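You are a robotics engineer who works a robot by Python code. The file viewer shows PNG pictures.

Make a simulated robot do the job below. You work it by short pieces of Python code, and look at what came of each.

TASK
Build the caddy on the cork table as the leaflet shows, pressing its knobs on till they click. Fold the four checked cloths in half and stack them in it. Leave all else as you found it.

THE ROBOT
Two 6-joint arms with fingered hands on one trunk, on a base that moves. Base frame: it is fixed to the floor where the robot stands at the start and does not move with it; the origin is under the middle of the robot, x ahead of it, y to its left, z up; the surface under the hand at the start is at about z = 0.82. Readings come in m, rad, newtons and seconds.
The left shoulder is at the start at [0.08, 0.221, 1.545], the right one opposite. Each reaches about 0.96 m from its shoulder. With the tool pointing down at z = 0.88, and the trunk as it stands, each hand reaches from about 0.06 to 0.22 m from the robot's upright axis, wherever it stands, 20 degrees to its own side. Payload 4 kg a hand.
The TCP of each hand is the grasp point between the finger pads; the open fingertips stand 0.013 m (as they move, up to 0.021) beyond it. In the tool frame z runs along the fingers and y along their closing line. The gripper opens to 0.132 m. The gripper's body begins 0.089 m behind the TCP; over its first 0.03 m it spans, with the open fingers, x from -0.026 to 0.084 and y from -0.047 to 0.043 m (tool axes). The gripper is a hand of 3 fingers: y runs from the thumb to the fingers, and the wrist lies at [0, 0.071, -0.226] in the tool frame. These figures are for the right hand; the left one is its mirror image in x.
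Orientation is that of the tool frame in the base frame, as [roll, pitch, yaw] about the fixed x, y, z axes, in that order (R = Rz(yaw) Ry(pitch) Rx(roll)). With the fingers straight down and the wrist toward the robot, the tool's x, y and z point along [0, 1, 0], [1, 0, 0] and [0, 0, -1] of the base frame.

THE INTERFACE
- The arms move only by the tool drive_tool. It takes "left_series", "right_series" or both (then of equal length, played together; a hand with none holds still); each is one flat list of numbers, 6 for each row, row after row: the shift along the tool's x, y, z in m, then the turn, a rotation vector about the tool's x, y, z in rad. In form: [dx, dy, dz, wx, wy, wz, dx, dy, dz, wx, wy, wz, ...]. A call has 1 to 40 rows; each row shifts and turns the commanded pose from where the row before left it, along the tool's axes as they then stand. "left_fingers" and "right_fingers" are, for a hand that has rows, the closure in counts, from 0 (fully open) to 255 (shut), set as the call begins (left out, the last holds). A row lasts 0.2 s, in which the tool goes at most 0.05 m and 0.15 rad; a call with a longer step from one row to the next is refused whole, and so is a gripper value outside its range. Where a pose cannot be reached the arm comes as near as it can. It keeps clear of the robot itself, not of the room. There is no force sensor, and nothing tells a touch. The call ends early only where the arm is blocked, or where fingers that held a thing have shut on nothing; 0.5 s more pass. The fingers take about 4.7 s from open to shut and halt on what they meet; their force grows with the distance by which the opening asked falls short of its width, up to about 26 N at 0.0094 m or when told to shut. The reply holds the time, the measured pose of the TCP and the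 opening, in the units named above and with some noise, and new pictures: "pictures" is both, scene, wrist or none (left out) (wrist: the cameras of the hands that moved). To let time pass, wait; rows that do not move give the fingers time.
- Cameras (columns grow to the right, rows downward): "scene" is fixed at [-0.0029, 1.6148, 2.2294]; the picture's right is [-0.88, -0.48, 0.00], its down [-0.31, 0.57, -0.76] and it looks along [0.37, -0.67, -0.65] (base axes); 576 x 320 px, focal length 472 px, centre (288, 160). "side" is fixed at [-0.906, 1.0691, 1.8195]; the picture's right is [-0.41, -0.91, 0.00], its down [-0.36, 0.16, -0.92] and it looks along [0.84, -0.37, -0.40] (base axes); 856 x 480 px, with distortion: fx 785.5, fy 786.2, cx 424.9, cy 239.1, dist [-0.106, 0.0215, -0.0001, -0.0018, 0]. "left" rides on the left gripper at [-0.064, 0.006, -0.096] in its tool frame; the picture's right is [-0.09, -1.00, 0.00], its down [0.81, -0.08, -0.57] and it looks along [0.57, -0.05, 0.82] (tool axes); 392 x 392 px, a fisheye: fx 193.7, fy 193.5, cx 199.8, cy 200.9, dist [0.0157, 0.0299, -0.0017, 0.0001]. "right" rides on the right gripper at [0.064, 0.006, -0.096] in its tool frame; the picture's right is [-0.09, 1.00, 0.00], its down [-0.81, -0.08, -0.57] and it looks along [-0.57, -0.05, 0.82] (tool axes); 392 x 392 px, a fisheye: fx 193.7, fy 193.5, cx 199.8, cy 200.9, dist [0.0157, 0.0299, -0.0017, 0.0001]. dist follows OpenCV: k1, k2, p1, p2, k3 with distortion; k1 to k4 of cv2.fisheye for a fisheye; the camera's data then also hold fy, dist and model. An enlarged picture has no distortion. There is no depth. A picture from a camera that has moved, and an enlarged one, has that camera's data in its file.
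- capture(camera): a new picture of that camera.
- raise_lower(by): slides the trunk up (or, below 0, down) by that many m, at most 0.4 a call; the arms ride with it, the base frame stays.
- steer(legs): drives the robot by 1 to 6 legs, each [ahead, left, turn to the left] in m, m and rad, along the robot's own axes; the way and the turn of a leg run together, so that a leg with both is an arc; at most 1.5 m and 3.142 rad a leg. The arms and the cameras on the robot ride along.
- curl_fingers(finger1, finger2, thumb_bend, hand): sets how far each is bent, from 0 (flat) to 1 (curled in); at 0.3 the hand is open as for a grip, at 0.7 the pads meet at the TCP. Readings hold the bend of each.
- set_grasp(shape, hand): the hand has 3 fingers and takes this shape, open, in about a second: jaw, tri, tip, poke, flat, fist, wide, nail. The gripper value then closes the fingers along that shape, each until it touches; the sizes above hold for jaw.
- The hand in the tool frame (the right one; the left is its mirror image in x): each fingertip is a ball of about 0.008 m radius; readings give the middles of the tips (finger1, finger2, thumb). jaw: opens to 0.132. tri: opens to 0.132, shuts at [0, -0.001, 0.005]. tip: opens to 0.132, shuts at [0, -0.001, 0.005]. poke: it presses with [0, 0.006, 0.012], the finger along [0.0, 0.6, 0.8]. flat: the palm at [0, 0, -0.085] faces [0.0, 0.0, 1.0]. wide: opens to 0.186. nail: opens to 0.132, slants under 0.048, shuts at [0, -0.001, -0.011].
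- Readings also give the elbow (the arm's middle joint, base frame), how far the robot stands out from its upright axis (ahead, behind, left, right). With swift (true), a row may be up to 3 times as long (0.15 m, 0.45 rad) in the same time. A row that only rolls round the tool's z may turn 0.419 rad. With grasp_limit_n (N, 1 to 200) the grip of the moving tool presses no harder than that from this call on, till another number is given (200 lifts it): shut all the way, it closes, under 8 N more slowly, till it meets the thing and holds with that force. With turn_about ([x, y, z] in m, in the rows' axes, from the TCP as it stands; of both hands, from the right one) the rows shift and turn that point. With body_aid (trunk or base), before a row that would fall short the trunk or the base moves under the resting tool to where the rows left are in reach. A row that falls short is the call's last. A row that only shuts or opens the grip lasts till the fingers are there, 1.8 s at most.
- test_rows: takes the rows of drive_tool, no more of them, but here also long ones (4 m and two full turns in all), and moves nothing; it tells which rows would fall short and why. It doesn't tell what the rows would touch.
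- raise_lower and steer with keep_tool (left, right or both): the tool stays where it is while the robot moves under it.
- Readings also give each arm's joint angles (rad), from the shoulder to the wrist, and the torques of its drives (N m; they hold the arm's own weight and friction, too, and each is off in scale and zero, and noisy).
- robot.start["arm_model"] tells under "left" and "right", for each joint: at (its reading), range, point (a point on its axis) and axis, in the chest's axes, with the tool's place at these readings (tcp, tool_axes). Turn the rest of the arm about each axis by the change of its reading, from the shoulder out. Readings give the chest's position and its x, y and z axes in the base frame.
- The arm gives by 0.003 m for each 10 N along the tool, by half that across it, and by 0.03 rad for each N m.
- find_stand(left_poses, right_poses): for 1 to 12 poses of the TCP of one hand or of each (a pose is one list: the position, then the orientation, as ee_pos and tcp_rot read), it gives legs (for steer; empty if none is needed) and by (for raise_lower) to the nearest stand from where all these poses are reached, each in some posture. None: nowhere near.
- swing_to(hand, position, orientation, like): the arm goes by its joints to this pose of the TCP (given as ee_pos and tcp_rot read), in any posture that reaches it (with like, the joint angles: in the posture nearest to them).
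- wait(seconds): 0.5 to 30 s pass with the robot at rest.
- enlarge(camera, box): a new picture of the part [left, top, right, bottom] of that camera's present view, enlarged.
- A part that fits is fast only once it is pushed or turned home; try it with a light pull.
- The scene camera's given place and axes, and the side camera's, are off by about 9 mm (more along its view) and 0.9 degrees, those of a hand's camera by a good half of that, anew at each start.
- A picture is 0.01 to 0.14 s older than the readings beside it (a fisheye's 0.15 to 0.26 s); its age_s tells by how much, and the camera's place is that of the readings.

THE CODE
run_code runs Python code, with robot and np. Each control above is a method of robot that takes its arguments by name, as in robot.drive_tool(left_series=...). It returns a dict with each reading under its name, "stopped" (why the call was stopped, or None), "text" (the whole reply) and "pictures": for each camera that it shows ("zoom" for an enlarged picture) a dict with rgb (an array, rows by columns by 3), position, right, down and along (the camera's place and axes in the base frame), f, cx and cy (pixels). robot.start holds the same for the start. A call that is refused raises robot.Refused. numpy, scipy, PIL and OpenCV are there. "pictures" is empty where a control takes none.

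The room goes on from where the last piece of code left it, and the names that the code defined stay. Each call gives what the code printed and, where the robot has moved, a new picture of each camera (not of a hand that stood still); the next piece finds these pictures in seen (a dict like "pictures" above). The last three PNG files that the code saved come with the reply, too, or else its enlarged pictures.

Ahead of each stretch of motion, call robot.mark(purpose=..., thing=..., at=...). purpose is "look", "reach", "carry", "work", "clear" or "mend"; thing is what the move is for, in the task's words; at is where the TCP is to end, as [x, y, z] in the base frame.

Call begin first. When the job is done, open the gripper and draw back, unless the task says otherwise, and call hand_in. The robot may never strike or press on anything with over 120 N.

Request:
begin()

```text
The code runs in /workdir/runs/start0.
time: 0.0
left_ee_pos: [0.6887, 0.4447, 1.0134]
left_tcp_rot: [2.667, -0.163, 1.614]
left_width: 0.132
left_shape: jaw
left_bend: [0.3, 0.3, 0.3]
left_fingertips: [[-0.0117, 0.0737, 0.0051], [0.0121, 0.0742, 0.005], [0.0006, -0.0749, 0.0035]]
left_joint angles: [0.312, 0.628, 0.0, 1.002, -0.218, -1.798, -0.283]
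left_joint torques: [0.03, 20.74, -0.86, 6.61, -0.08, 0.01, 0.18]
left_elbow: [0.319, 0.298, 1.264]
right_ee_pos: [0.5668, 0.029, 0.9629]
right_tcp_rot: [-3.14, 0.002, 1.571]
right_width: 0.132
right_shape: jaw
right_bend: [0.3, 0.3, 0.3]
right_fingertips: [[0.0114, 0.075, 0.0052], [-0.0123, 0.0741, 0.0051], [0.0001, -0.075, 0.003]]
right_joint angles: [-0.422, 0.728, 0.0, 0.66, 0.297, -2.023, 0.464]
right_joint torques: [-1.15, 21.93, -0.34, 4.75, 0.1, -0.21, 0.11]
right_elbow: [0.333, -0.107, 1.29]
trunk travel left (down, up): [-0.797, 0.043]
robot x, y, heading: [-0.0001, -0.0005, 0.001]
stands out: [0.77, 0.29, 0.47, 0.31]
chest position: [0.0053, 0.0019, 1.5448]
chest axes: [[1.0, 0.0, -0.0034], [0.0, 1.0, -0.0012], [0.0034, 0.0012, 1.0]]
at 0 s; pictures: scene, right, left, side
```

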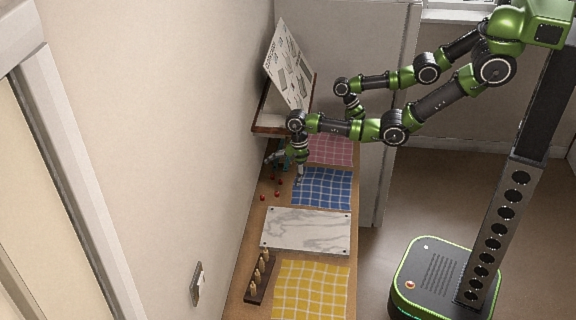

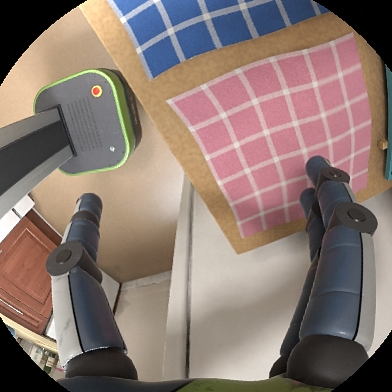

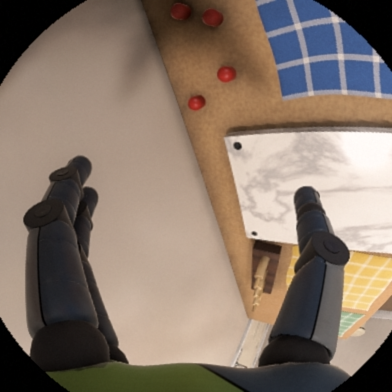

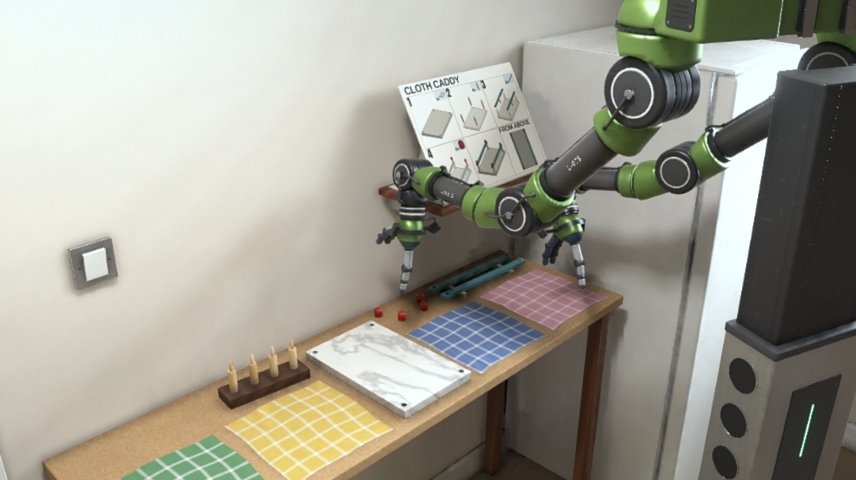

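```python
from PIL import Image
import json
def zoom(cam, box, name=None):
    r = robot.enlarge(camera=cam, box=box)
    p = r['pictures']['zoom']
    if name: Image.fromarray(p['rgb']).save(name)
    return p
z1=zoom('side',[390,50,560,220],'z1.png')
z2=zoom('side',[360,235,540,335],'z2.png')
z3=zoom('side',[200,320,340,420],'z3.png')
print(z1['rgb'].shape, {k:v for k,v in z1.items() if k!='rgb'})
print({k:v for k,v in robot.start.items() if k not in('pictures','text')})
for c,p in robot.start['pictures'].items(): print(c,{k:v for k,v in p.items() if k!='rgb'})
```

```text
(479, 856, 3) {'position': array([-0.906 ,  1.0691,  1.8195]), 'right': array([-0.4074, -0.9132,  0.    ]), 'down': array([-0.3608,  0.161 , -0.9186]), 'along': array([ 0.8389, -0.3743, -0.3951]), 'f': 2191.3, 'cx': 286.2, 'cy': 532.3, 'age_s': 0.096}
{'stopped': None, 'time': 0.0, 'left_ee_pos': [0.6887, 0.4447, 1.0134], 'left_tcp_rot': [2.667, -0.163, 1.614], 'left_width': 0.132, 'left_shape': 'jaw', 'left_bend': [0.3, 0.3, 0.3], 'left_fingertips': [[-0.0117, 0.0737, 0.0051], [0.0121, 0.0742, 0.005], [0.0006, -0.0749, 0.0035]], 'left_joint angles': [0.312, 0.628, 0.0, 1.002, -0.218, -1.798, -0.283], 'left_joint torques': [0.03, 20.74, -0.86, 6.61, -0.08, 0.01, 0.18], 'left_elbow': [0.319, 0.298, 1.264], 'right_ee_pos': [0.5668, 0.029, 0.9629], 'right_tcp_rot': [-3.14, 0.002, 1.571], 'right_width': 0.132, 'right_shape': 'jaw', 'right_bend': [0.3, 0.3, 0.3], 'right_fingertips': [[0.0114, 0.075, 0.0052], [-0.0123, 0.0741, 0.0051], [0.0001, -0.075, 0.003]], 'right_joint angles': [-0.422, 0.728, 0.0, 0.66, 0.297, -2.023, 0.464], 'right_joint torques': [-1.15, 21.93, -0.34, 4.75, 0.1, -0.21, 0.11], 'right_elbow': [0.333, -0.107, 1.29], 'trunk travel left (down, up)': [-0.797, 0.043], 'robot x, y, heading':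 [-0.0001, -0.0005, 0.001], 'stands out': [0.77, 0.29, 0.47, 0.31], 'chest position': [0.0053, 0.0019, 1.5448], 'chest axes': [[1.0, 0.0, -0.0034], [0.0, 1.0, -0.0012], [0.0034, 0.0012, 1.0]], 'arm_model': {'left': {'at': [0.31259, 0.62814, 0.0, 1.00234, -0.21904, -1.79821, -0.28257], 'range': [[-1.8675, 1.8675], [-1.15192, 2.16421], [0.0, 0.0], [0.03491, 2.56563], [-2.86234, 2.86234], [-2.00713, 2.00713], [-3.00197, 3.00197]], 'point': [[0.0743, 0.2188, 0.1043], [0.0747, 0.2189, 0.0007], [0.1379, 0.2394, -0.0901], [0.3145, 0.2965, -0.2795], [0.4207, 0.3308, -0.3105], [0.6416, 0.4022, -0.2958], [0.6261, 0.4127, -0.3632]], 'axis': [[-0.0034, -0.0012, 1.0], [0.3075, -0.9516, -0.0001], [0.0, 0.0, 0.0], [0.3075, -0.9516, -0.0001], [-0.9497, -0.3068, -0.0632], [0.3132, -0.9246, -0.2169], [0.222, -0.1508, 0.9633]], 'slides': [False, False, False, False, False, False, False], 'tcp': [0.6816, 0.4422, -0.5253], 'tool_axes': [[-0.0433, 0.9855, 0.1643], [0.8889, -0.037, 0.4566], [0.4561, 0.1658, -0.8744]]}, 'right': {'at': [-0.42202, 0.7278, 0.0, 0.66008, 0.29688, -2.02214, 0.46478], 'range': [[-1.8675, 1.8675], [-1.15192, 2.16421], [0.0, 0.0], [0.03491, 2.56563], [-2.86234, 2.86234], [-2.00713, 2.00713], [-3.00197, 3.00197]], 'point': [[0.0743, -0.2228, 0.1037], [0.0747, -0.2227, 0.0001], [0.1432, -0.192, -0.0836], [0.329, -0.1086, -0.2536], [0.4211, -0.0673, -0.3104], [0.6298, 0.0264, -0.3519], [0.5851, 0.0265, -0.4057]], 'axis': [[0.0034, 0.0012, -1.0], [0.4096, -0.9123, 0.0003], [0.0, 0.0, 0.0], [0.4096, -0.9123, 0.0003], [0.8977, 0.4029, -0.1783], [0.3441, -0.8938, -0.2875], [-0.6392, 0.0013, -0.7691]], 'slides': [False, False, False, False, False, False, False], 'tcp': [0.5602, 0.0267, -0.5778], 'tool_axes': [[0.0007, 1.0, 0.0011], [1.0, -0.0007, 0.0047], [0.0047, 0.0011, -1.0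]]}}}
scene {'position': array([-0.0029,  1.6148,  2.2294]), 'right': array([-0.8764, -0.4815,  0.    ]), 'down': array([-0.3133,  0.5703, -0.7593]), 'along': array([ 0.3657, -0.6655, -0.6507]), 'f': 472.5, 'cx': 288.0, 'cy': 160.0, 'age_s': 0.073}
right {'position': array([0.5729, 0.093 , 1.0587]), 'right': array([ 0.9956, -0.0933, -0.0026]), 'down': array([-0.0747, -0.8132,  0.5771]), 'along': array([-0.056 , -0.5744, -0.8167]), 'f': 193.7, 'cx': 199.8, 'cy': 200.9, 'fy': 193.5, 'dist': array([ 0.0157,  0.0299, -0.0017,  0.0001]), 'model': 'fisheye', 'age_s': 0.173}
left {'position': array([0.6539, 0.3646, 1.0912]), 'right': array([-0.8846, -0.0563, -0.4631]), 'down': array([-0.3606,  0.7121,  0.6023]), 'along': array([ 0.2958,  0.6998, -0.6502]), 'f': 193.7, 'cx': 199.8, 'cy': 200.9, 'fy': 193.5, 'dist': array([ 0.0157,  0.0299, -0.0017,  0.0001]), 'model': 'fisheye', 'age_s': 0.213}
side {'position': array([-0.906 ,  1.0691,  1.8195]), 'right': array([-0.4074, -0.9132,  0.    ]), 'down': array([-0.3608,  0.161 , -0.9186]), 'along': array([ 0.8389, -0.3743, -0.3951]), 'f': 785.5, 'cx': 424.9, 'cy': 239.1, 'fy': 786.2, 'dist': array([-1.06e-01,  2.15e-02, -1.00e-04, -1.80e-03,  0.00e+00]), 'model': 'radial', 'age_s': 0.096}
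at 0 s; pictures: z1.png, z2.png, z3.png
```

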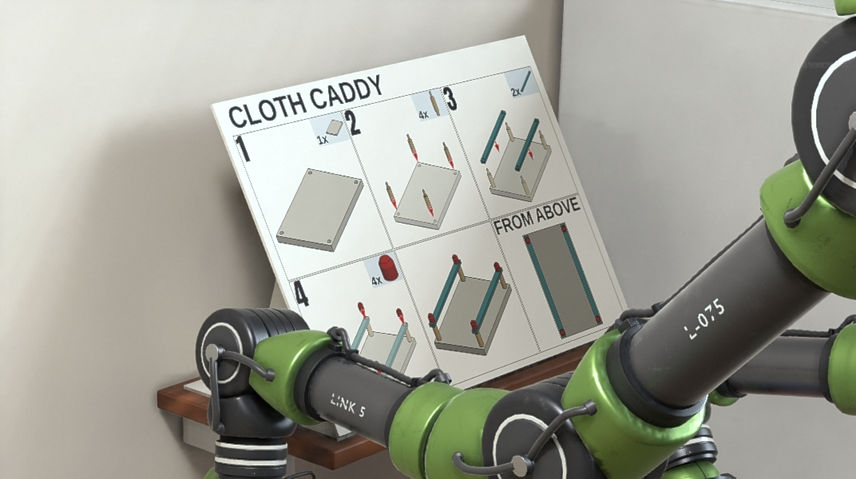

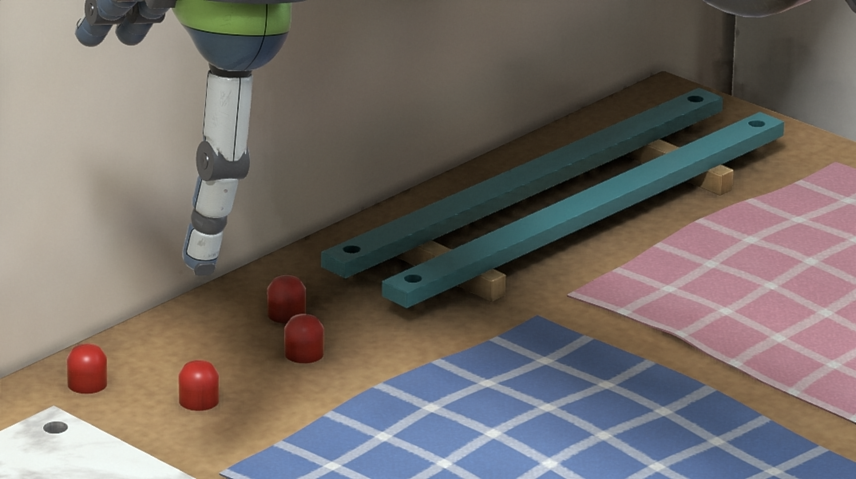

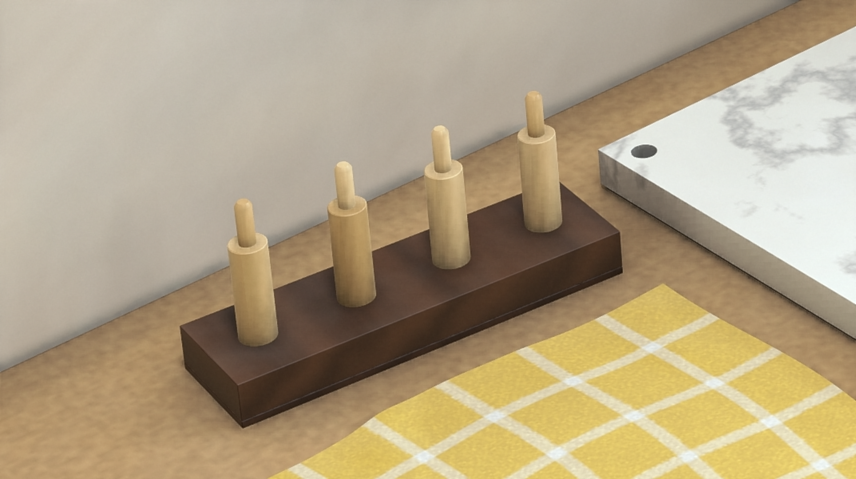

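```python
z4=zoom('side',[425,72,525,135],'z4.png')
z5=zoom('side',[440,115,545,185],'z5.png')
z6=zoom('scene',[235,120,375,320],'z6.png')
```

```text
at 0 s; pictures: z4.png, z5.png, z6.png
```

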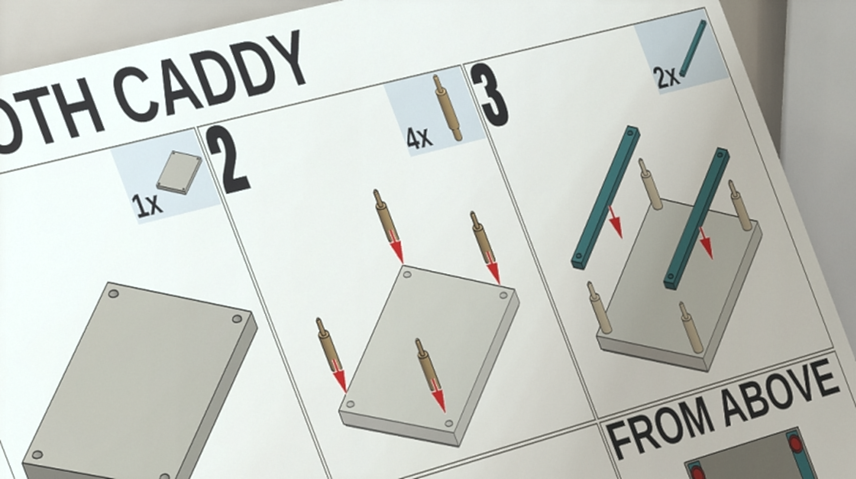

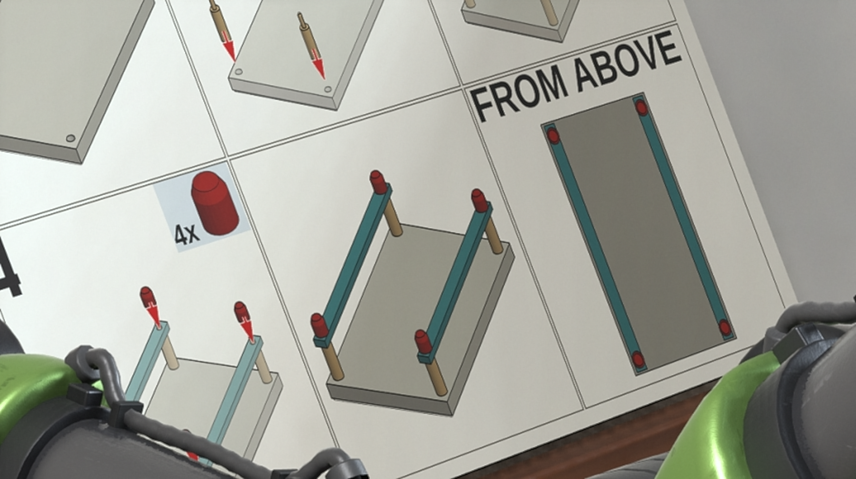

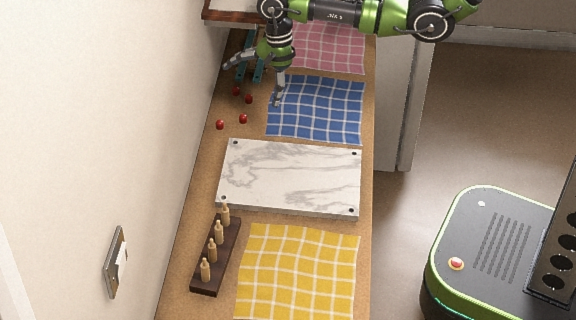

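```python
import cv2
from scipy.spatial.transform import Rotation as Rot
from scipy.optimize import least_squares
np.set_printoptions(precision=4, suppress=True, linewidth=160)
def camR(p): return np.array([p['right'],p['down'],p['along']],float).T
def ray(p,u,v):
    K=np.array([[p['f'],0,p['cx']],[0,p.get('fy',p['f']),p['cy']],[0,0,1.]])
    pt=np.array([[[u,v]]],float)
    m=p.get('model')
    if m=='fisheye': x,y=cv2.fisheye.undistortPoints(pt,K,np.array(p['dist'],float))[0,0]
    elif m=='radial': x,y=cv2.undistortPoints(pt,K,np.array(p['dist'],float))[0,0]
    else: x,y=(u-p['cx'])/p['f'],(v-p['cy'])/p['f']
    d=camR(p)@np.array([x,y,1.]); return np.array(p['position'],float), d/np.linalg.norm(d)
def onz(p,u,v,z):
    o,d=ray(p,u,v); return o+d*(z-o[2])/d[2]
def proj(p,X):
    X=np.atleast_2d(np.array(X,float)); c=(X-np.array(p['position']))@camR(p)
    K=np.array([[p['f'],0,p['cx']],[0,p.get('fy',p['f']),p['cy']],[0,0,1.]])
    m=p.get('model')
    if m=='fisheye':
        r=np.hypot(c[:,0],c[:,1]); th=np.arctan2(r,c[:,2]); k=p['dist']
        td=th*(1+k[0]*th**2+k[1]*th**4+k[2]*th**6+k[3]*th**8)
        return np.c_[K[0,0]*td*c[:,0]/r+K[0,2],K[1,1]*td*c[:,1]/r+K[1,2]]
    if m=='radial':
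        return cv2.projectPoints(c,np.zeros(3),np.zeros(3),K,np.array(p['dist'],float))[0][:,0]
    return np.c_[K[0,0]*c[:,0]/c[:,2]+K[0,2],K[1,1]*c[:,1]/c[:,2]+K[1,2]]
def tri(*obs):
    A=np.zeros((3,3));b=np.zeros(3);L=[]
    for p,u,v in obs:
        o,d=ray(p,u,v);M=np.eye(3)-np.outer(d,d);A+=M;b+=M@o;L.append((o,M))
    X=np.linalg.solve(A,b); return X,[round(float(np.linalg.norm(M@(X-o))),4) for o,M in L]
S0=robot.start['pictures']
zb=zoom('side',[295,310,480,425],'zb.png')
zc=zoom('scene',[235,195,365,270],'zc.png')
zd=zoom('side',[30,360,430,480],'zd.png')
print(zc['rgb'].shape)
```

```text
(320, 576, 3)
at 0 s; pictures: zb.png, zc.png, zd.png
```

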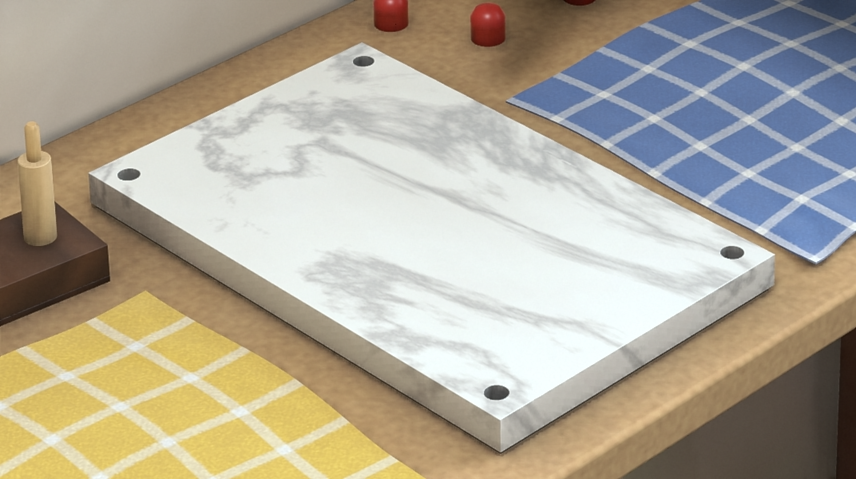

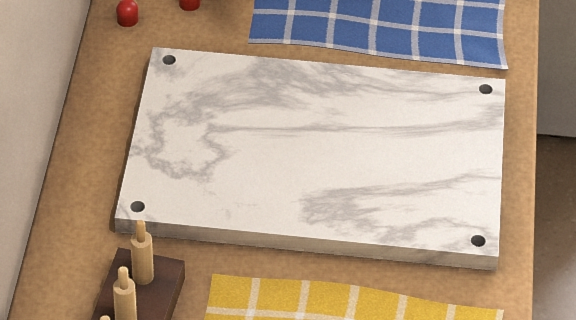

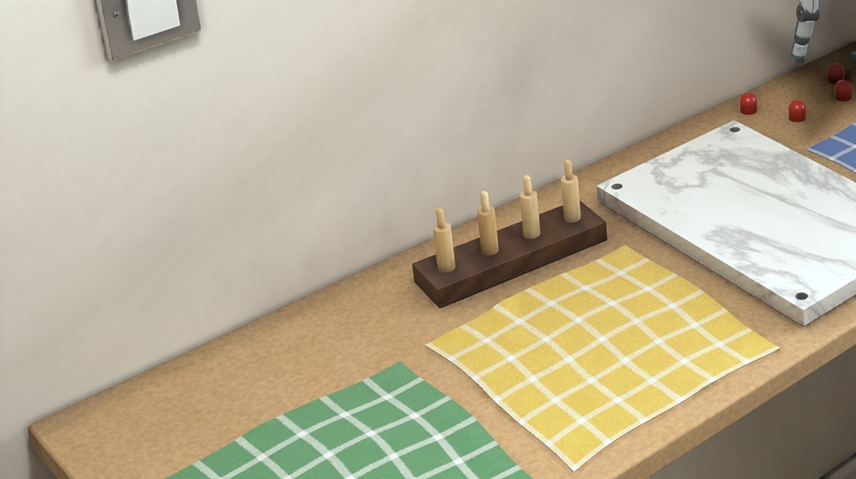

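```python
H_side=[(363.5,61.5),(129,174.5),(496.5,392.5),(732,252.5)]
H_scene=[(169,60),(137.5,206.5),(478,240.7),(485.5,89.3)]
for a,b in zip(H_side,H_scene): print(tri((zb,*a),(zc,*b)))
print('corners')
for a,b in [((362,42.5),(153,47)),((89,174),(115,218)),((501,419),(497,257)),((775,254),(506,79))]: print(tri((zb,*a),(zc,*b)))
print('bottom corner', tri((zb,501,451),(zc,496,269)))
print('blue',tri((zb,506,102),(zc,248,42)),tri((zb,817,264),(zc,507,68)))
print('yellow',tri((zb,146,291),(zc,212,274)))
print('post tip', tri((zb,31,122),(zc,140,221)))
for n,uv in dict(farL=(29,427),).items(): print(n,onz(zd,*uv,0.82))
for uv in [(625,245),(779,348),(574,470),(426,345),(400,362)]: print(onz(zd,*uv,0.82))
```

```text
(array([0.6755, 0.5086, 0.8688]), [0.0044, 0.0044])
(array([0.6126, 0.6709, 0.8674]), [0.0039, 0.0039])
(array([0.3405, 0.5628, 0.8664]), [0.0039, 0.0039])
(array([0.4039, 0.4004, 0.8679]), [0.0043, 0.0043])
corners
(array([0.6969, 0.5016, 0.8691]), [0.0045, 0.0045])
(array([0.6232, 0.6908, 0.8669]), [0.0038, 0.0038])
(array([0.32  , 0.5694, 0.8653]), [0.0045, 0.0045])
(array([0.3922, 0.3806, 0.8688]), [0.0042, 0.0042])
bottom corner (array([0.3197, 0.569 , 0.8474]), [0.0035, 0.0035])
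blue (array([0.632 , 0.4354, 0.8474]), [0.004, 0.004]) (array([0.4027, 0.3489, 0.8481]), [0.0039, 0.0039])
yellow (array([0.5296, 0.6878, 0.8455]), [0.0041, 0.0041])
post tip (array([0.5706, 0.7328, 0.9391]), [0.0034, 0.0034])
farL [0.5069 1.2669 0.82  ]
[0.5719 0.674  0.82  ]
[0.3336 0.5879 0.82  ]
[0.2446 0.8211 0.82  ]
[0.4814 0.9073 0.82  ]
[0.4645 0.9358 0.82  ]
at 0 s; pictures: none, as the robot has not moved
```

```python
zl=zoom('left',[160,0,392,260],'zl.png')
zr=zoom('right',[140,0,392,260],'zr.png')
ze=zoom('scene',[245,10,365,210],'ze.png')
print(zl['rgb'].shape,{k:v for k,v in zl.items() if k!='rgb'})
print(zr['rgb'].shape,{k:v for k,v in zr.items() if k!='rgb'})
```

```text
(392, 392, 3) {'position': array([0.6539, 0.3646, 1.0912]), 'right': array([-0.8846, -0.0563, -0.4631]), 'down': array([-0.3606,  0.7121,  0.6023]), 'along': array([ 0.2958,  0.6998, -0.6502]), 'f': 150.9, 'cx': 68.2, 'cy': 323.4, 'age_s': 0.213}
(392, 392, 3) {'position': array([0.5729, 0.093 , 1.0587]), 'right': array([ 0.9956, -0.0933, -0.0026]), 'down': array([-0.0747, -0.8132,  0.5771]), 'along': array([-0.056 , -0.5744, -0.8167]), 'f': 149.5, 'cx': 71.2, 'cy': 320.4, 'age_s': 0.173}
at 0 s; pictures: zl.png, zr.png, ze.png
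```

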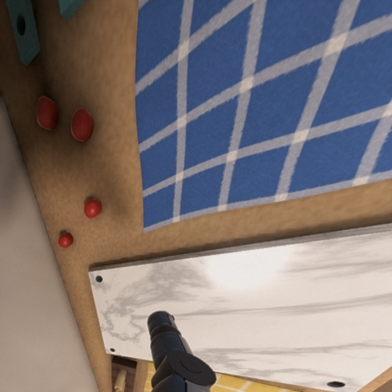

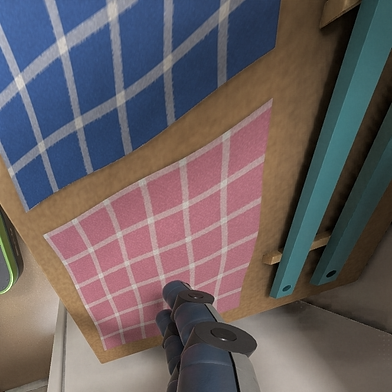

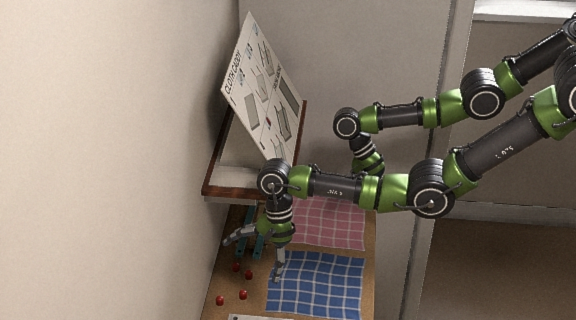

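```python
def big(p,name,s=2):
    im=Image.fromarray(p['rgb']); im=im.resize((im.width*s,im.height*s),Image.BICUBIC); im.save(name)
def scaled(p,s):
    q=dict(p); q['f']=p['f']*s; q['cx']=(p['cx']+0.5)*s-0.5; q['cy']=(p['cy']+0.5)*s-0.5
    if 'fy' in p: q['fy']=p['fy']*s
    q['rgb']=np.array(Image.fromarray(p['rgb']).resize((p['rgb'].shape[1]*s,p['rgb'].shape[0]*s),Image.BICUBIC)); return q
def zoom2(cam,box,name,s=2):
    p=scaled(zoom(cam,box),s); p['cam']=cam; Image.fromarray(p['rgb']).save(name); return p
a1=zoom2('left',[160,0,320,250],'a1.png')
a2=zoom2('right',[130,20,392,260],'a2.png')
a3=zoom('side',[470,235,630,335],'a3.png')
```

```text
at 0 s; pictures: a1.png, a2.png, a3.png
```

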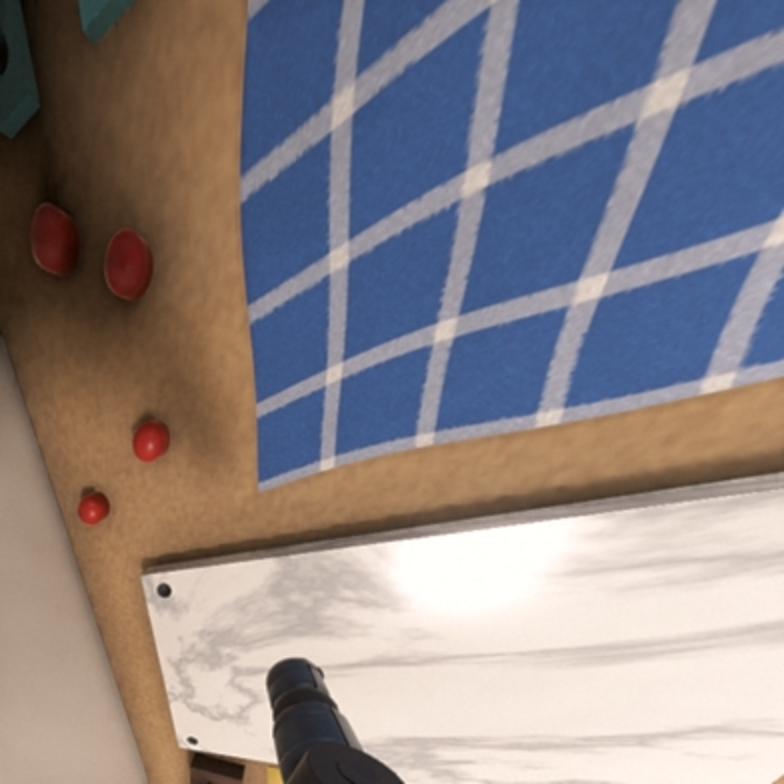

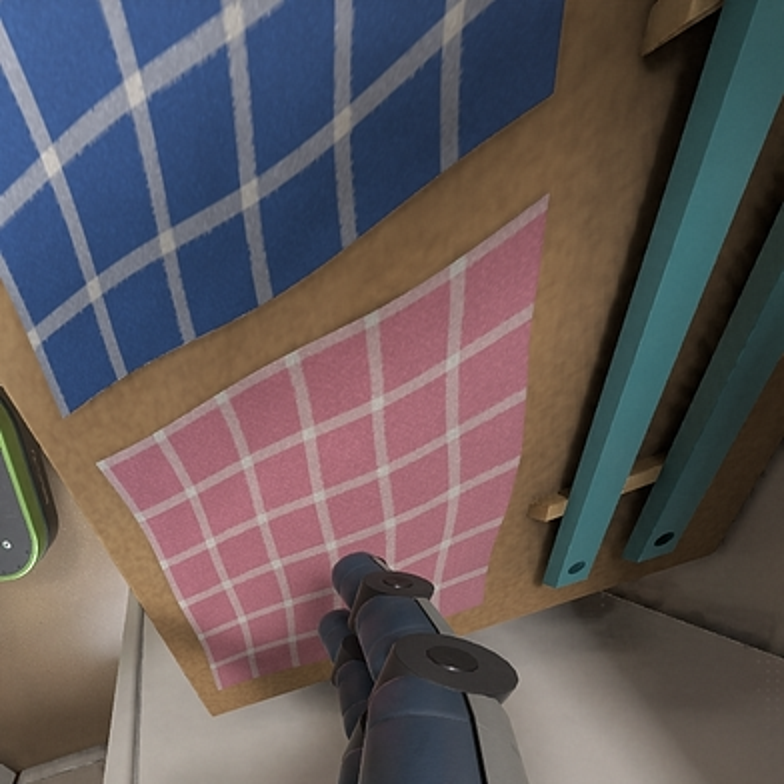

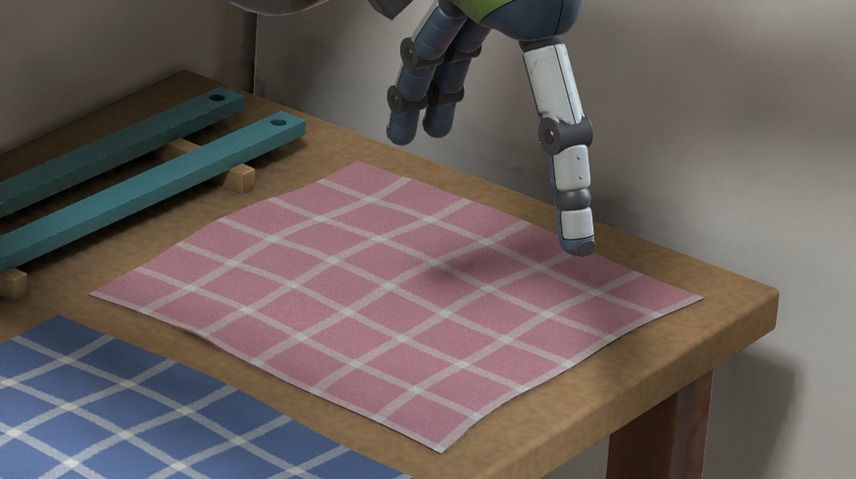

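```python
a4=zoom2('scene',[250,125,360,215],'a4.png')
a5=zoom('side',[360,215,460,300],'a5.png')
a6=zoom2('scene',[235,235,365,320],'a6.png')
def pose(rd,h): return np.array(rd[h+'_ee_pos']), Rot.from_euler('xyz',rd[h+'_tcp_rot']).as_matrix()
for h in ('left','right'):
    P,R=pose(robot.start,h); T=P+np.array(robot.start[h+'_fingertips'])@R.T
    print(h,T); print('a3',proj(a3,T)); print('a4',proj(a4,T)); print('a5',proj(a5,T))
```

```text
left [[0.7572 0.4314 1.0403]
 [0.7566 0.4548 1.0444]
 [0.6235 0.4485 0.9767]]
a3 [[-353.9392   44.6498]
 [-395.8041   45.0962]
 [-284.8713  266.7167]]
a4 [[279.6859 230.7769]
 [258.0694 249.7486]
 [478.9969 415.1552]]
a5 [[294.8399 165.4245]
 [245.1624 165.9542]
 [376.7971 428.9328]]
right [[0.6418 0.0404 0.9576]
 [0.6409 0.0167 0.9577]
 [0.4918 0.0291 0.96  ]]
a3 [[397.8094 144.3438]
 [435.9319 137.1896]
 [574.5827 250.4922]]
a4 [[762.9793  35.7912]
 [780.0321  16.2401]
 [993.3371  93.7248]]
a5 [[1186.8774  283.7231]
 [1232.1141  275.2337]
 [1396.6395  409.6805]]
at 0 s; pictures: a4.png, a5.png, a6.png
```

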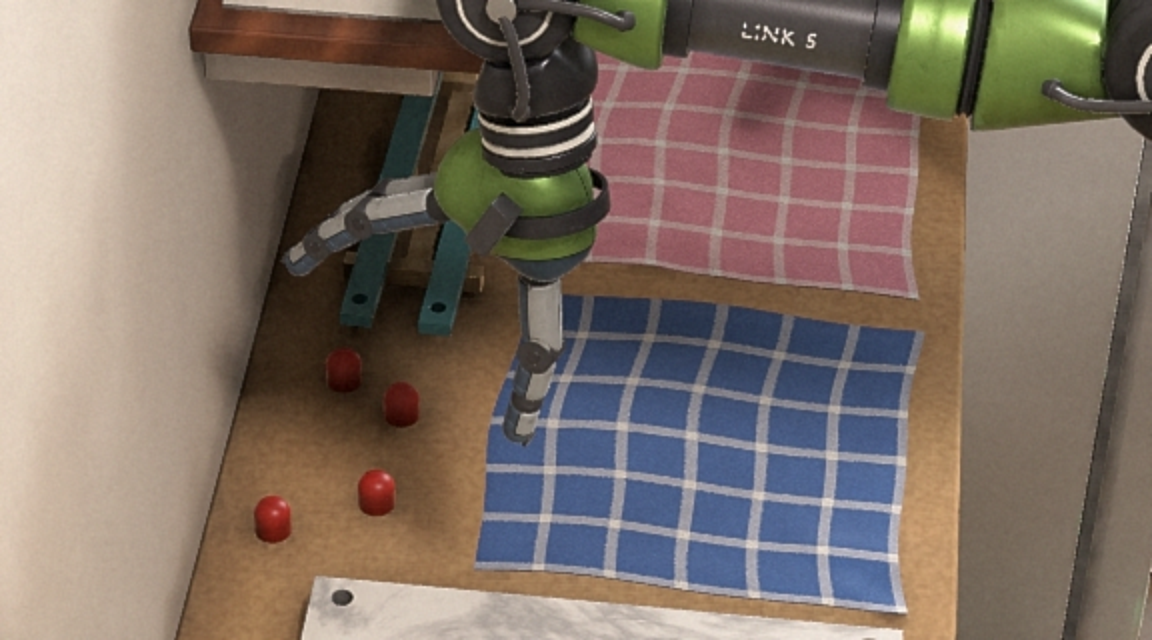

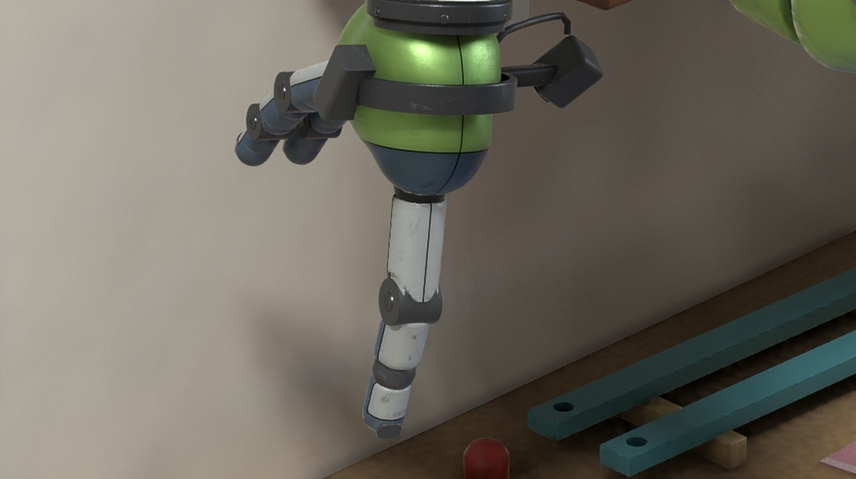

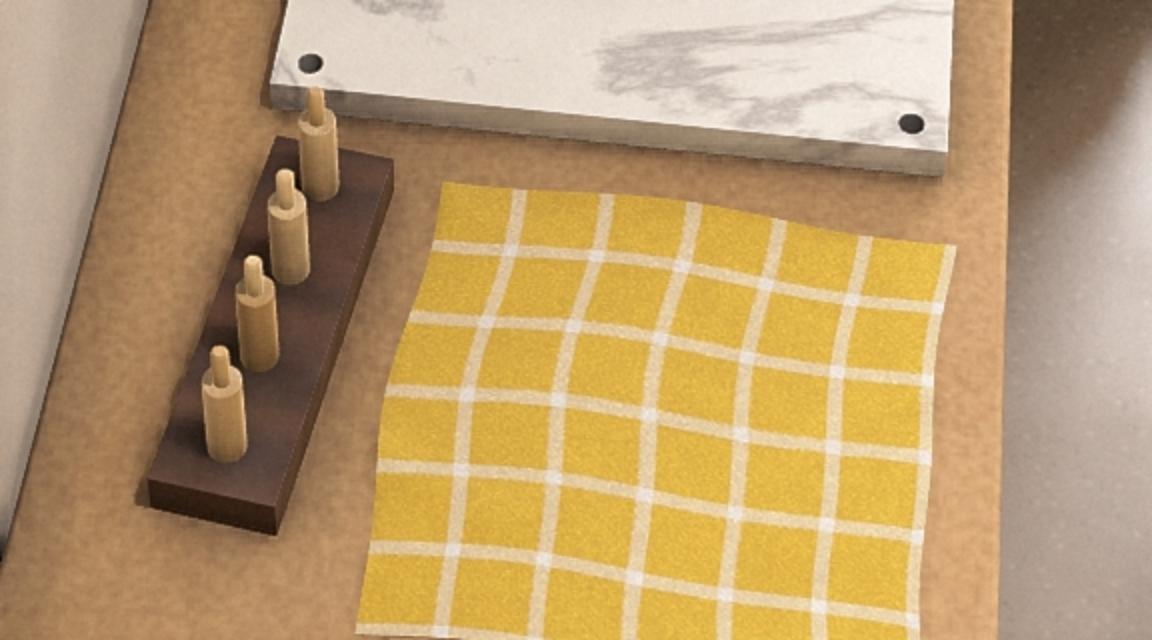

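```python
for p in (z1,z2,z3,z4,z5,zb,zd,a3,a5): p['cam']='side'
for p in (z6,zc,ze): p['cam']='scene'
zl['cam']='left'; zr['cam']='right'
for c,p in S0.items(): p['cam']=c
CAMS=['scene','side','left','right']
CORR={c:np.zeros(6) for c in CAMS}
def fix(p,corr=None):
    c=(corr or CORR)[p['cam']]; R=camR(p); q=dict(p)
    q['position']=np.array(p['position'])+R@c[:3]; R2=R@Rot.from_rotvec(c[3:]).as_matrix()
    q['right'],q['down'],q['along']=R2.T; return q
OBS=[]; KNOWN={}
def ob(p,sig=1.5,**k):
    for n,uv in k.items(): OBS.append((p,n,np.array(uv,float),sig))
ob(zb,H1=H_side[0],H2=H_side[1],H3=H_side[2],H4=H_side[3],C1=(362,42.5),C2=(89,174),C3=(501,419),C4=(775,254),C3b=(501,451),bFL=(506,102),bNL=(817,264),yFR=(146,291))
ob(zc,1.0,H1=H_scene[0],H2=H_scene[1],H3=H_scene[2],H4=H_scene[3],C1=(153,47),C2=(115,218),C3=(497,257),C4=(506,79),C3b=(496,269))
ob(a4,2,bFL=(476,567),bNL=(906,611),bNR=(924,332),pNL=(919,297),RBl=(359.5,299),RAl=(438,308),Lth=(520,428),Lf2=(298,263))
ob(a6,2,yFR=(443,183),yNR=(957,246),yFL=(356,633),P1t=(316,94),P2t=(285,176),P3t=(253,263),P4t=(220,353))
ob(z3,1.5,P1t=(534,99),P2t=(441,133.5),P3t=(344,170),P4t=(244.5,207))
ob(zd,1.0,yNR=(779,348),yFL=(426,345))
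ob(z2,1.5,RBl=(351.5,249),RAl=(413,278.5),RBr=(695,99),RAr=(756.5,123.5),bFR=(538,316),pFL=(568,294))
ob(a3,1.5,pFL=(89,294),pNL=(441,453),pNR=(704,297),pFR=(358,161),TNR=(779,290))
ob(a3,2.5,Rf1=(402,130),Rf2=(437,123),Rth=(577,239))
ob(a5,3,Lf1=(301,148),Lf2=(252,149),Lth=(383,418))
ob(a1,1.5,H1=(164,590.5),H2=(192,740.5),C1=(142,574),bFL=(259,490))
ob(zl,1.5,H3=(335,384))
ob(a2,2,bFR=(555,93),bNR=(67,417),pFL=(549,194),pNL=(96,463),pNR=(219,689),pFR=(482,604),RAr=(576,568),RBr=(664,539.5),TNR=(215,716))
ob(a1,4,Lth=(293,684)); ob(a2,4,Rf1=(357,578),Rf2=(341,631))
for h,k in (('left','L'),('right','R')):
    P,R=pose(robot.start,h); T=P+np.array(robot.start[h+'_fingertips'])@R.T
    for n,t in zip(('f1','f2','th'),T): KNOWN[k+n]=(t,0.001)
PTS={}
def bundle(verbose=True):
    names=sorted({o[1] for o in OBS})
    for n in names:
        if n not in PTS:
            oo=[(fix(p),*uv) for p,m,uv,s in OBS if m==n]
            PTS[n]=KNOWN[n][0].copy() if n in KNOWN else (tri(*oo)[0] if len(oo)>1 else onz(*oo[0],0.84))
    x0=np.r_[np.concatenate([CORR[c] for c in CAMS]),np.concatenate([PTS[n] for n in names])]
    def unpack(x): return {c:x[6*i:6*i+6] for i,c in enumerate(CAMS)},{n:x[24+3*i:27+3*i] for i,n in enumerate(names)}
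    def res(x):
        C,Pn=unpack(x); r=[]; cache={}
        for p,n,uv,s in OBS:
            if id(p) not in cache: cache[id(p)]=fix(p,C)
            r+=list((proj(cache[id(p)],Pn[n])[0]-uv)/s)
        for c in CAMS:
            k=1 if c in('scene','side') else 0.55
            r+=list(C[c]/(k*np.array([.006,.006,.012,.01,.01,.01])))
        for n,(t,s) in KNOWN.items():
            if n in Pn: r+=list((Pn[n]-t)/s)
        hs=[Pn[n][2] for n in('H1','H2','H3','H4','C1','C2','C3','C4')]
        r+=list((np.array(hs)-np.mean(hs))/0.0003)
        return np.array(r)
    s=least_squares(res,x0,x_scale=0.001)
    C,Pn=unpack(s.x); CORR.update(C); PTS.update(Pn)
    if verbose:
        print('cost',s.cost,len(s.fun))
        for c in CAMS: print(c,C[c])
        for i,(p,n,uv,sg) in enumerate(OBS):
            if np.abs(s.fun[2*i:2*i+2]).max()>1.6: print('res',p['cam'],n,s.fun[2*i:2*i+2]*sg)
bundle()
for n in sorted(PTS): print(n,PTS[n])
```

```text
cost 12.087667438543319 202
scene [-0.003   0.0012 -0.0089  0.0048 -0.0101 -0.0016]
side [ 0.0022 -0.0029 -0.0015 -0.0051 -0.0022 -0.0003]
left [ 0.0026  0.0022  0.0036 -0.0012 -0.0012  0.0058]
right [ 0.001  -0.0014  0.0041 -0.0004 -0.0001  0.0057]
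C1 [0.7327 0.4884 0.8431]
C2 [0.6542 0.6833 0.8431]
C3 [0.3439 0.5587 0.843 ]
C3b [0.3441 0.558  0.8238]
C4 [0.4211 0.3637 0.8431]
H1 [0.7107 0.496  0.8431]
H2 [0.6438 0.6627 0.8431]
H3 [0.3655 0.5514 0.8431]
H4 [0.4323 0.3846 0.8431]
Lf1 [0.7572 0.4311 1.0405]
Lf2 [0.7567 0.4546 1.0445]
Lth [0.6229 0.4484 0.9763]
P1t [0.5991 0.7261 0.9137]
P2t [0.5866 0.774  0.9135]
P3t [0.5736 0.8224 0.9134]
P4t [0.5606 0.8704 0.9136]
RAl [0.7862 0.2516 0.8438]
RAr [ 0.8798 -0.0271  0.8479]
RBl [0.8335 0.2684 0.844 ]
RBr [ 0.9272 -0.0106  0.8474]
Rf1 [0.6418 0.0402 0.9578]
Rf2 [0.6415 0.0171 0.9579]
Rth [0.4918 0.0293 0.9597]
TNR [ 0.6221 -0.2124  0.8156]
bFL [0.6667 0.4202 0.821 ]
bFR [0.7537 0.1882 0.8222]
bNL [0.432  0.3315 0.8222]
bNR [0.5195 0.1004 0.82  ]
pFL [0.7684 0.161  0.8227]
pFR [ 0.8573 -0.0716  0.8227]
pNL [0.5338 0.0736 0.822 ]
pNR [ 0.6245 -0.1609  0.8208]
yFL [0.4691 0.9119 0.8219]
yFR [0.5577 0.6802 0.8218]
yNR [0.3211 0.5941 0.8232]
at 0 s; pictures: none, as the robot has not moved
```

```python
O=np.mean([PTS[h] for h in('H1','H2','H3','H4')],0); O[2]=0
d=PTS['H1']-PTS['H4']+PTS['H2']-PTS['H3']; TH=np.arctan2(d[1],d[0]); print(O,np.degrees(TH))
RT=Rot.from_euler('z',TH).as_matrix()
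def w2t(X): return (np.array(X)-O)@RT
def t2w(X): return np.array(X)@RT.T+O
for n in sorted(PTS): print(n,w2t(PTS[n]))
print('robot',w2t([0,0,0]))
print('knobs')
for a,b in [((87,363),(273,513)),((199,380),(377,487)),((304,333),(401,399)),((286,294),(343,365))]:
    X,e=tri((fix(z2),*a),(fix(a4),*b)); print(w2t(X),e)
print('shelf far-left top',w2t(tri((fix(z1),157,391),(fix(ze),203,187))[0]))
print('wall', w2t(onz(fix(zd),29,427,0.822)), w2t(onz(fix(z2),663,71,0.822)), w2t(onz(fix(a6),0,575,0.822)))
print('front edge', w2t(onz(fix(a6),1005,300,0.822)))
print('green',w2t(onz(fix(zd),400,362,0.822)))
b1=zoom('side',[370,150,560,260],'b1.png')
b2=zoom('side',[440,280,720,480],'b2.png')
```

```text
[0.5381 0.5237 0.    ] 21.802706875388594
C1 [ 0.1676 -0.1051  0.8431]
C2 [0.1671 0.1051 0.8431]
C3 [-0.1673  0.1046  0.843 ]
C3b [-0.1674  0.104   0.8238]
C4 [-0.1681 -0.105   0.8431]
H1 [ 0.15   -0.0898  0.8431]
H2 [0.1497 0.0898 0.8431]
H3 [-0.1499  0.0898  0.8431]
H4 [-0.1498 -0.0898  0.8431]
Lf1 [ 0.1691 -0.1673  1.0405]
Lf2 [ 0.1774 -0.1453  1.0445]
Lth [ 0.0508 -0.1014  0.9763]
P1t [0.1318 0.1653 0.9137]
P2t [0.138  0.2144 0.9135]
P3t [0.1439 0.2642 0.9134]
P4t [0.1497 0.3136 0.9136]
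RAl [ 0.1294 -0.3447  0.8438]
RAr [ 0.1127 -0.6383  0.8479]
RBl [ 0.1795 -0.3467  0.844 ]
RBr [ 0.1629 -0.6406  0.8474]
Rf1 [-0.0833 -0.4874  0.9578]
Rf2 [-0.0922 -0.5088  0.9579]
Rth [-0.2266 -0.4418  0.9597]
TNR [-0.1954 -0.7146  0.8156]
bFL [ 0.0809 -0.1438  0.821 ]
bFR [ 0.0756 -0.3916  0.8222]
bNL [-0.1699 -0.139   0.8222]
bNR [-0.1745 -0.3861  0.82  ]
pFL [ 0.0792 -0.4223  0.8227]
pFR [ 0.0753 -0.6713  0.8227]
pNL [-0.1711 -0.4163  0.822 ]
pNR [-0.1741 -0.6677  0.8208]
yFL [0.0801 0.3861 0.8219]
yFR [0.0763 0.138  0.8218]
yNR [-0.1753  0.146   0.8232]
robot [-0.6941 -0.2863  0.    ]
knobs
[ 0.2032 -0.1617  0.8335] [0.0002, 0.0002]
[ 0.1456 -0.1914  0.8333] [0.0001, 0.0001]
[ 0.1424 -0.2698  0.833 ] [0.0, 0.0]
[ 0.1825 -0.2962  0.8328] [0.0001, 0.0001]
shelf far-left top [ 0.2402 -0.2105  1.1543]
wall [0.2369 0.7088 0.822 ] [ 0.2394 -0.7043  0.822 ] [0.2422 0.3779 0.822 ]
front edge [-0.1989  0.1733  0.822 ]
green [0.075  0.4185 0.822 ]
at 0 s; pictures: b1.png, b2.png
```

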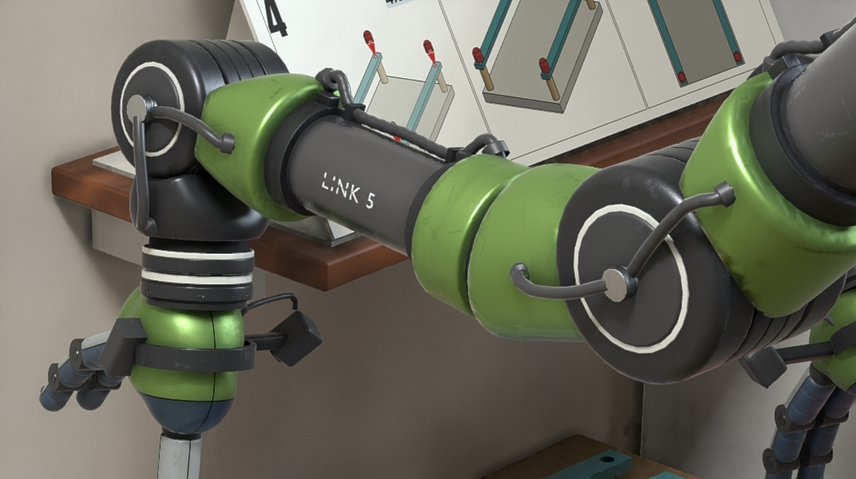

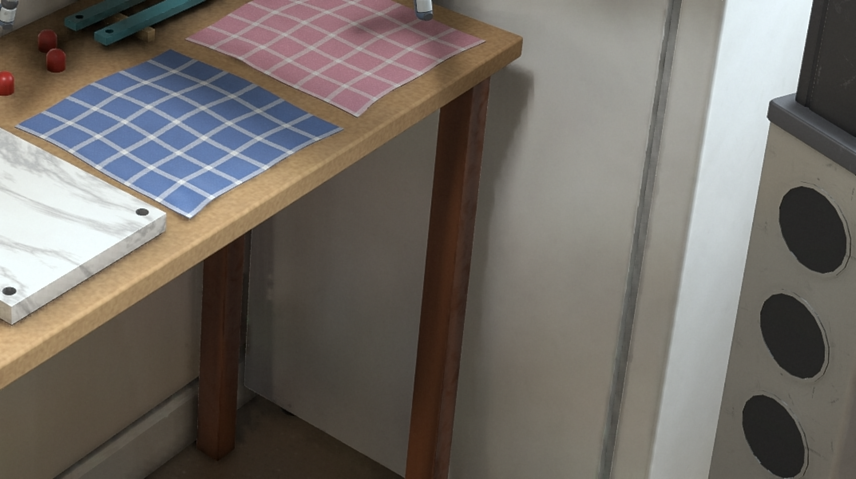

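```python
b1['cam']='side'; b2['cam']='side'
print('shelf back-left',w2t(onz(fix(b1),52,168,1.154)),'front-left',w2t(onz(fix(b1),327,262,1.154)))
def onplane(p,u,v,ax,val):
    o,d=ray(fix(p),u,v); o=w2t(o); d=d@RT; return o+d*(val-o[ax])/d[ax]
print('shelf bottom',onplane(b1,327,290,1,-0.2105), 'bracket', onplane(b1,93,247,0,0.24))
print('shelf front right (scene)',w2t(onz(fix(ze),306,101,1.154)))
print('leaflet TL',w2t(tri((fix(z1),211,103),(fix(ze),221,76))[0]),'TR',w2t(tri((fix(z1),526,36),(fix(ze),249,11))[0]))
print('fridge wall edge',onplane(b2,246,300,0,0.22),onplane(S0['side'],524,42,0,0.22))
print('fridge front',onplane(S0['side'],700,72,1,-0.74),onplane(S0['side'],737,75,1,-0.74))
print('leg',w2t(onz(fix(b2),218,460,0.0)))
AM=robot.start['arm_model']
IDX=[0,1,3,4,5,6]
def fk(h,q,full=False):
    m=AM[h]; R=np.eye(3); t=np.zeros(3); pts=[]; axs=[]
    for i in range(7):
        p=np.array(m['point'][i]); a=np.array(m['axis'][i])
        pts.append(R@p+t); axs.append(R@a)
        if i==2: continue
        a=a/np.linalg.norm(a); th=q[i]-m['at'][i]
        Ri=cv2.Rodrigues(a*th)[0]
        t=t+R@(p-Ri@p); R=R@Ri
    P=R@np.array(m['tcp'])+t; Rt=R@np.array(m['tool_axes']).T
    return (P,Rt,np.array(pts),np.array(axs)) if full else (P,Rt)
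for h in('left','right'):
    P,R=fk(h,robot.start[h+'_joint angles']); C=np.array(robot.start['chest axes']).T
    P0,R0=pose(robot.start,h)
    print(C@P+robot.start['chest position']-P0, Rot.from_matrix((C@R).T@R0).as_rotvec())
    P,R,pts,axs=fk(h,AM[h]['at'],True); print((pts-P)@R); print(axs@R)
```

```text
shelf back-left [ 0.2351 -0.2029  1.154 ] front-left [ 0.0202 -0.2053  1.154 ]
shelf bottom [ 0.0249 -0.2105  1.135 ] bracket [ 0.24   -0.2383  1.094 ]
shelf front right (scene) [ 0.0291 -0.6554  1.154 ]
leaflet TL [ 0.1939 -0.2445  1.4247] TR [ 0.1862 -0.6502  1.4139]
fridge wall edge [ 0.22   -0.7489  0.2144] [ 0.22   -0.7539  1.4538]
fridge front [-0.3216 -0.74    1.452 ] [-0.4139 -0.74    1.4595]
leg [ 0.1826 -0.6509  0.    ]
[-0.0035 -0.0019  0.003 ] [ 0.0033  0.0006 -0.0008]
[[-0.0904 -0.2441 -0.8646]
 [-0.1074 -0.291  -0.7738]
 [-0.1048 -0.2771 -0.6621]
 [-0.0873 -0.2087 -0.4065]
 [-0.0632 -0.1297 -0.3253]
 [ 0.      0.0707 -0.2256]
 [-0.      0.0258 -0.1719]]
[[ 0.1633  0.4536 -0.8761]
 [-0.9511  0.3085 -0.0174]
 [ 0.      0.      0.    ]
 [-0.9511  0.3085 -0.0174]
 [-0.2716 -0.8617 -0.4288]
 [-0.9604  0.2136  0.1792]
 [ 0.      0.6428 -0.7661]]
[-0.0034 -0.0011  0.0023] [ 0.0022 -0.0023 -0.0001]
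[[-0.2491 -0.4825 -0.6841]
 [-0.2491 -0.4826 -0.5805]
 [-0.2184 -0.4145 -0.4964]
 [-0.1351 -0.2296 -0.3254]
 [-0.0938 -0.1378 -0.2682]
 [-0.      0.0707 -0.2256]
 [ 0.      0.0257 -0.172 ]]
[[ 0.0001 -0.0013  1.    ]
 [-0.912   0.4102  0.0006]
 [ 0.      0.      0.    ]
 [-0.912   0.4102  0.0006]
 [ 0.4033  0.8966  0.183 ]
 [-0.8939  0.3434  0.2881]
 [ 0.     -0.6428  0.7661]]
at 0 s; pictures: none, as the robot has not moved
```

```python
def rodr(a,th):
    K=np.array([[0,-a[2],a[1]],[a[2],0,-a[0]],[-a[1],a[0],0]]); return np.eye(3)+np.sin(th)*K+(1-np.cos(th))*K@K
MOD={}
for h in AM:
    m=AM[h]; ax=np.array(m['axis'],float); n=np.linalg.norm(ax,axis=1); n[2]=1
    U,_,Vt=np.linalg.svd(np.array(m['tool_axes']).T)
    MOD[h]=dict(p=np.array(m['point']),a=ax/n[:,None],at=np.array(m['at']),rng=np.array(m['range']),tcp=np.array(m['tcp']),R=U@Vt)
def fk(h,q):
    m=MOD[h]; R=np.eye(3); t=np.zeros(3); pts=np.zeros((7,3)); axs=np.zeros((7,3))
    for i in range(7):
        p=m['p'][i]; a=m['a'][i]; pts[i]=R@p+t; axs[i]=R@a
        if i==2: continue
        Ri=rodr(a,q[i]-m['at'][i]); t=t+R@(p-Ri@p); R=R@Ri
    return R@m['tcp']+t,R@m['R'],pts,axs
def logR(R): return cv2.Rodrigues(R)[0][:,0]
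def ik(h,P,R,q0,it=40):
    q=np.array(q0,float)
    for k in range(it):
        p,r,pts,axs=fk(h,q); e=np.r_[P-p,0.3*logR(R@r.T)]
        if np.linalg.norm(e)<1e-5: break
        J=np.r_[np.cross(axs[IDX],p-pts[IDX]).T,0.3*axs[IDX].T]
        dq=np.linalg.solve(J.T@J+1e-5*np.eye(6),J.T@e); s=np.abs(dq).max()
        q[IDX]+=dq*min(1,0.4/s)
    return q,np.linalg.norm(e)
def margin(h,q):
    r=MOD[h]['rng'][IDX]; return np.minimum(q[IDX]-r[:,0],r[:,1]-q[IDX])
def hand_spheres(h,w=0.05):
    s=1 if h=='right' else -1; L=[]
    for x,sg in((0.012,1),(-0.012,1),(0,-1)):
        tip=np.array([x,sg*(w/2+0.008),0.005]); base=np.array([x,sg*0.032,-0.09]); mid=np.array([x,sg*(0.036+w*0.22),-0.045])
        for t in(0,.33,.66): L.append([*(tip+(mid-tip)*t),0.009+0.003*t])
        for t in(0,.5,1): L.append([*(mid+(base-mid)*t),0.013])
    L+=[[0,0.018,-0.115,0.033],[0,-0.022,-0.112,0.03],[0,-0.005,-0.135,0.04],[-0.042*s,0.008,-0.118,0.016],[0.068*s,0.006,-0.102,0.021],[0.045*s,0.0,-0.12,0.015],[0,0.02,-0.165,0.035],[0,0.045,-0.195,0.038]]
    return np.array(L)
def arm_spheres(h,q,w=0.05):
    P,R,pts,axs=fk(h,q); hs=hand_spheres(h,w); L=[[*(P+R@x[:3]),x[3]] for x in hs]
    for t in(-0.02,0.02): L.append([*(pts[5]+axs[5]*t),0.046])
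    for t in np.linspace(0.15,1,7): L.append([*(pts[5]+(pts[4]-pts[5])*t),0.04 if t<0.7 else 0.05])
    L.append([*((pts[4]+pts[3])/2),0.055])
    for t in(-0.025,0.025): L.append([*(pts[3]+axs[3]*t),0.062])
    for t in np.linspace(0.15,1,6): L.append([*(pts[3]+(pts[1]-pts[3])*t),0.058])
    return np.array(L)
def overlay(p,S,name):
    im=p['rgb'].copy(); q=fix(p); uv=proj(q,S[:,:3]); dep=(S[:,:3]-q['position'])@q['along']
    for (u,v),r,dd in zip(uv,S[:,3],dep): cv2.circle(im,(int(u),int(v)),int(q['f']*r/dd),(255,0,255),1,cv2.LINE_AA)
    Image.fromarray(im).save(name)
def live_spheres(rd,h):
    q=np.array(rd[h+'_joint angles']); S=arm_spheres(h,q,rd[h+'_width']); C=np.array(rd['chest axes']).T
    S[:,:3]=S[:,:3]@C.T+rd['chest position']; S[:,:3]+=np.array(rd[h+'_ee_pos'])-(C@fk(h,q)[0]+rd['chest position']); return S
SS=np.r_[live_spheres(robot.start,'left'),live_spheres(robot.start,'right')]
c1=zoom('side',[360,130,620,300]); c1['cam']='side'; overlay(c1,SS,'c1.png')
c2=zoom2('scene',[250,60,430,195],'c2.png'); overlay(c2,SS,'c2.png')
print('bracket',onplane(a4,205,78,0,0.24),onplane(a4,438,96,1,-0.238))
```

```text
bracket [ 0.24   -0.2201  1.1086] [ 0.1129 -0.238   1.0945]
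at 0 s; pictures: c1.png, c2.png
```

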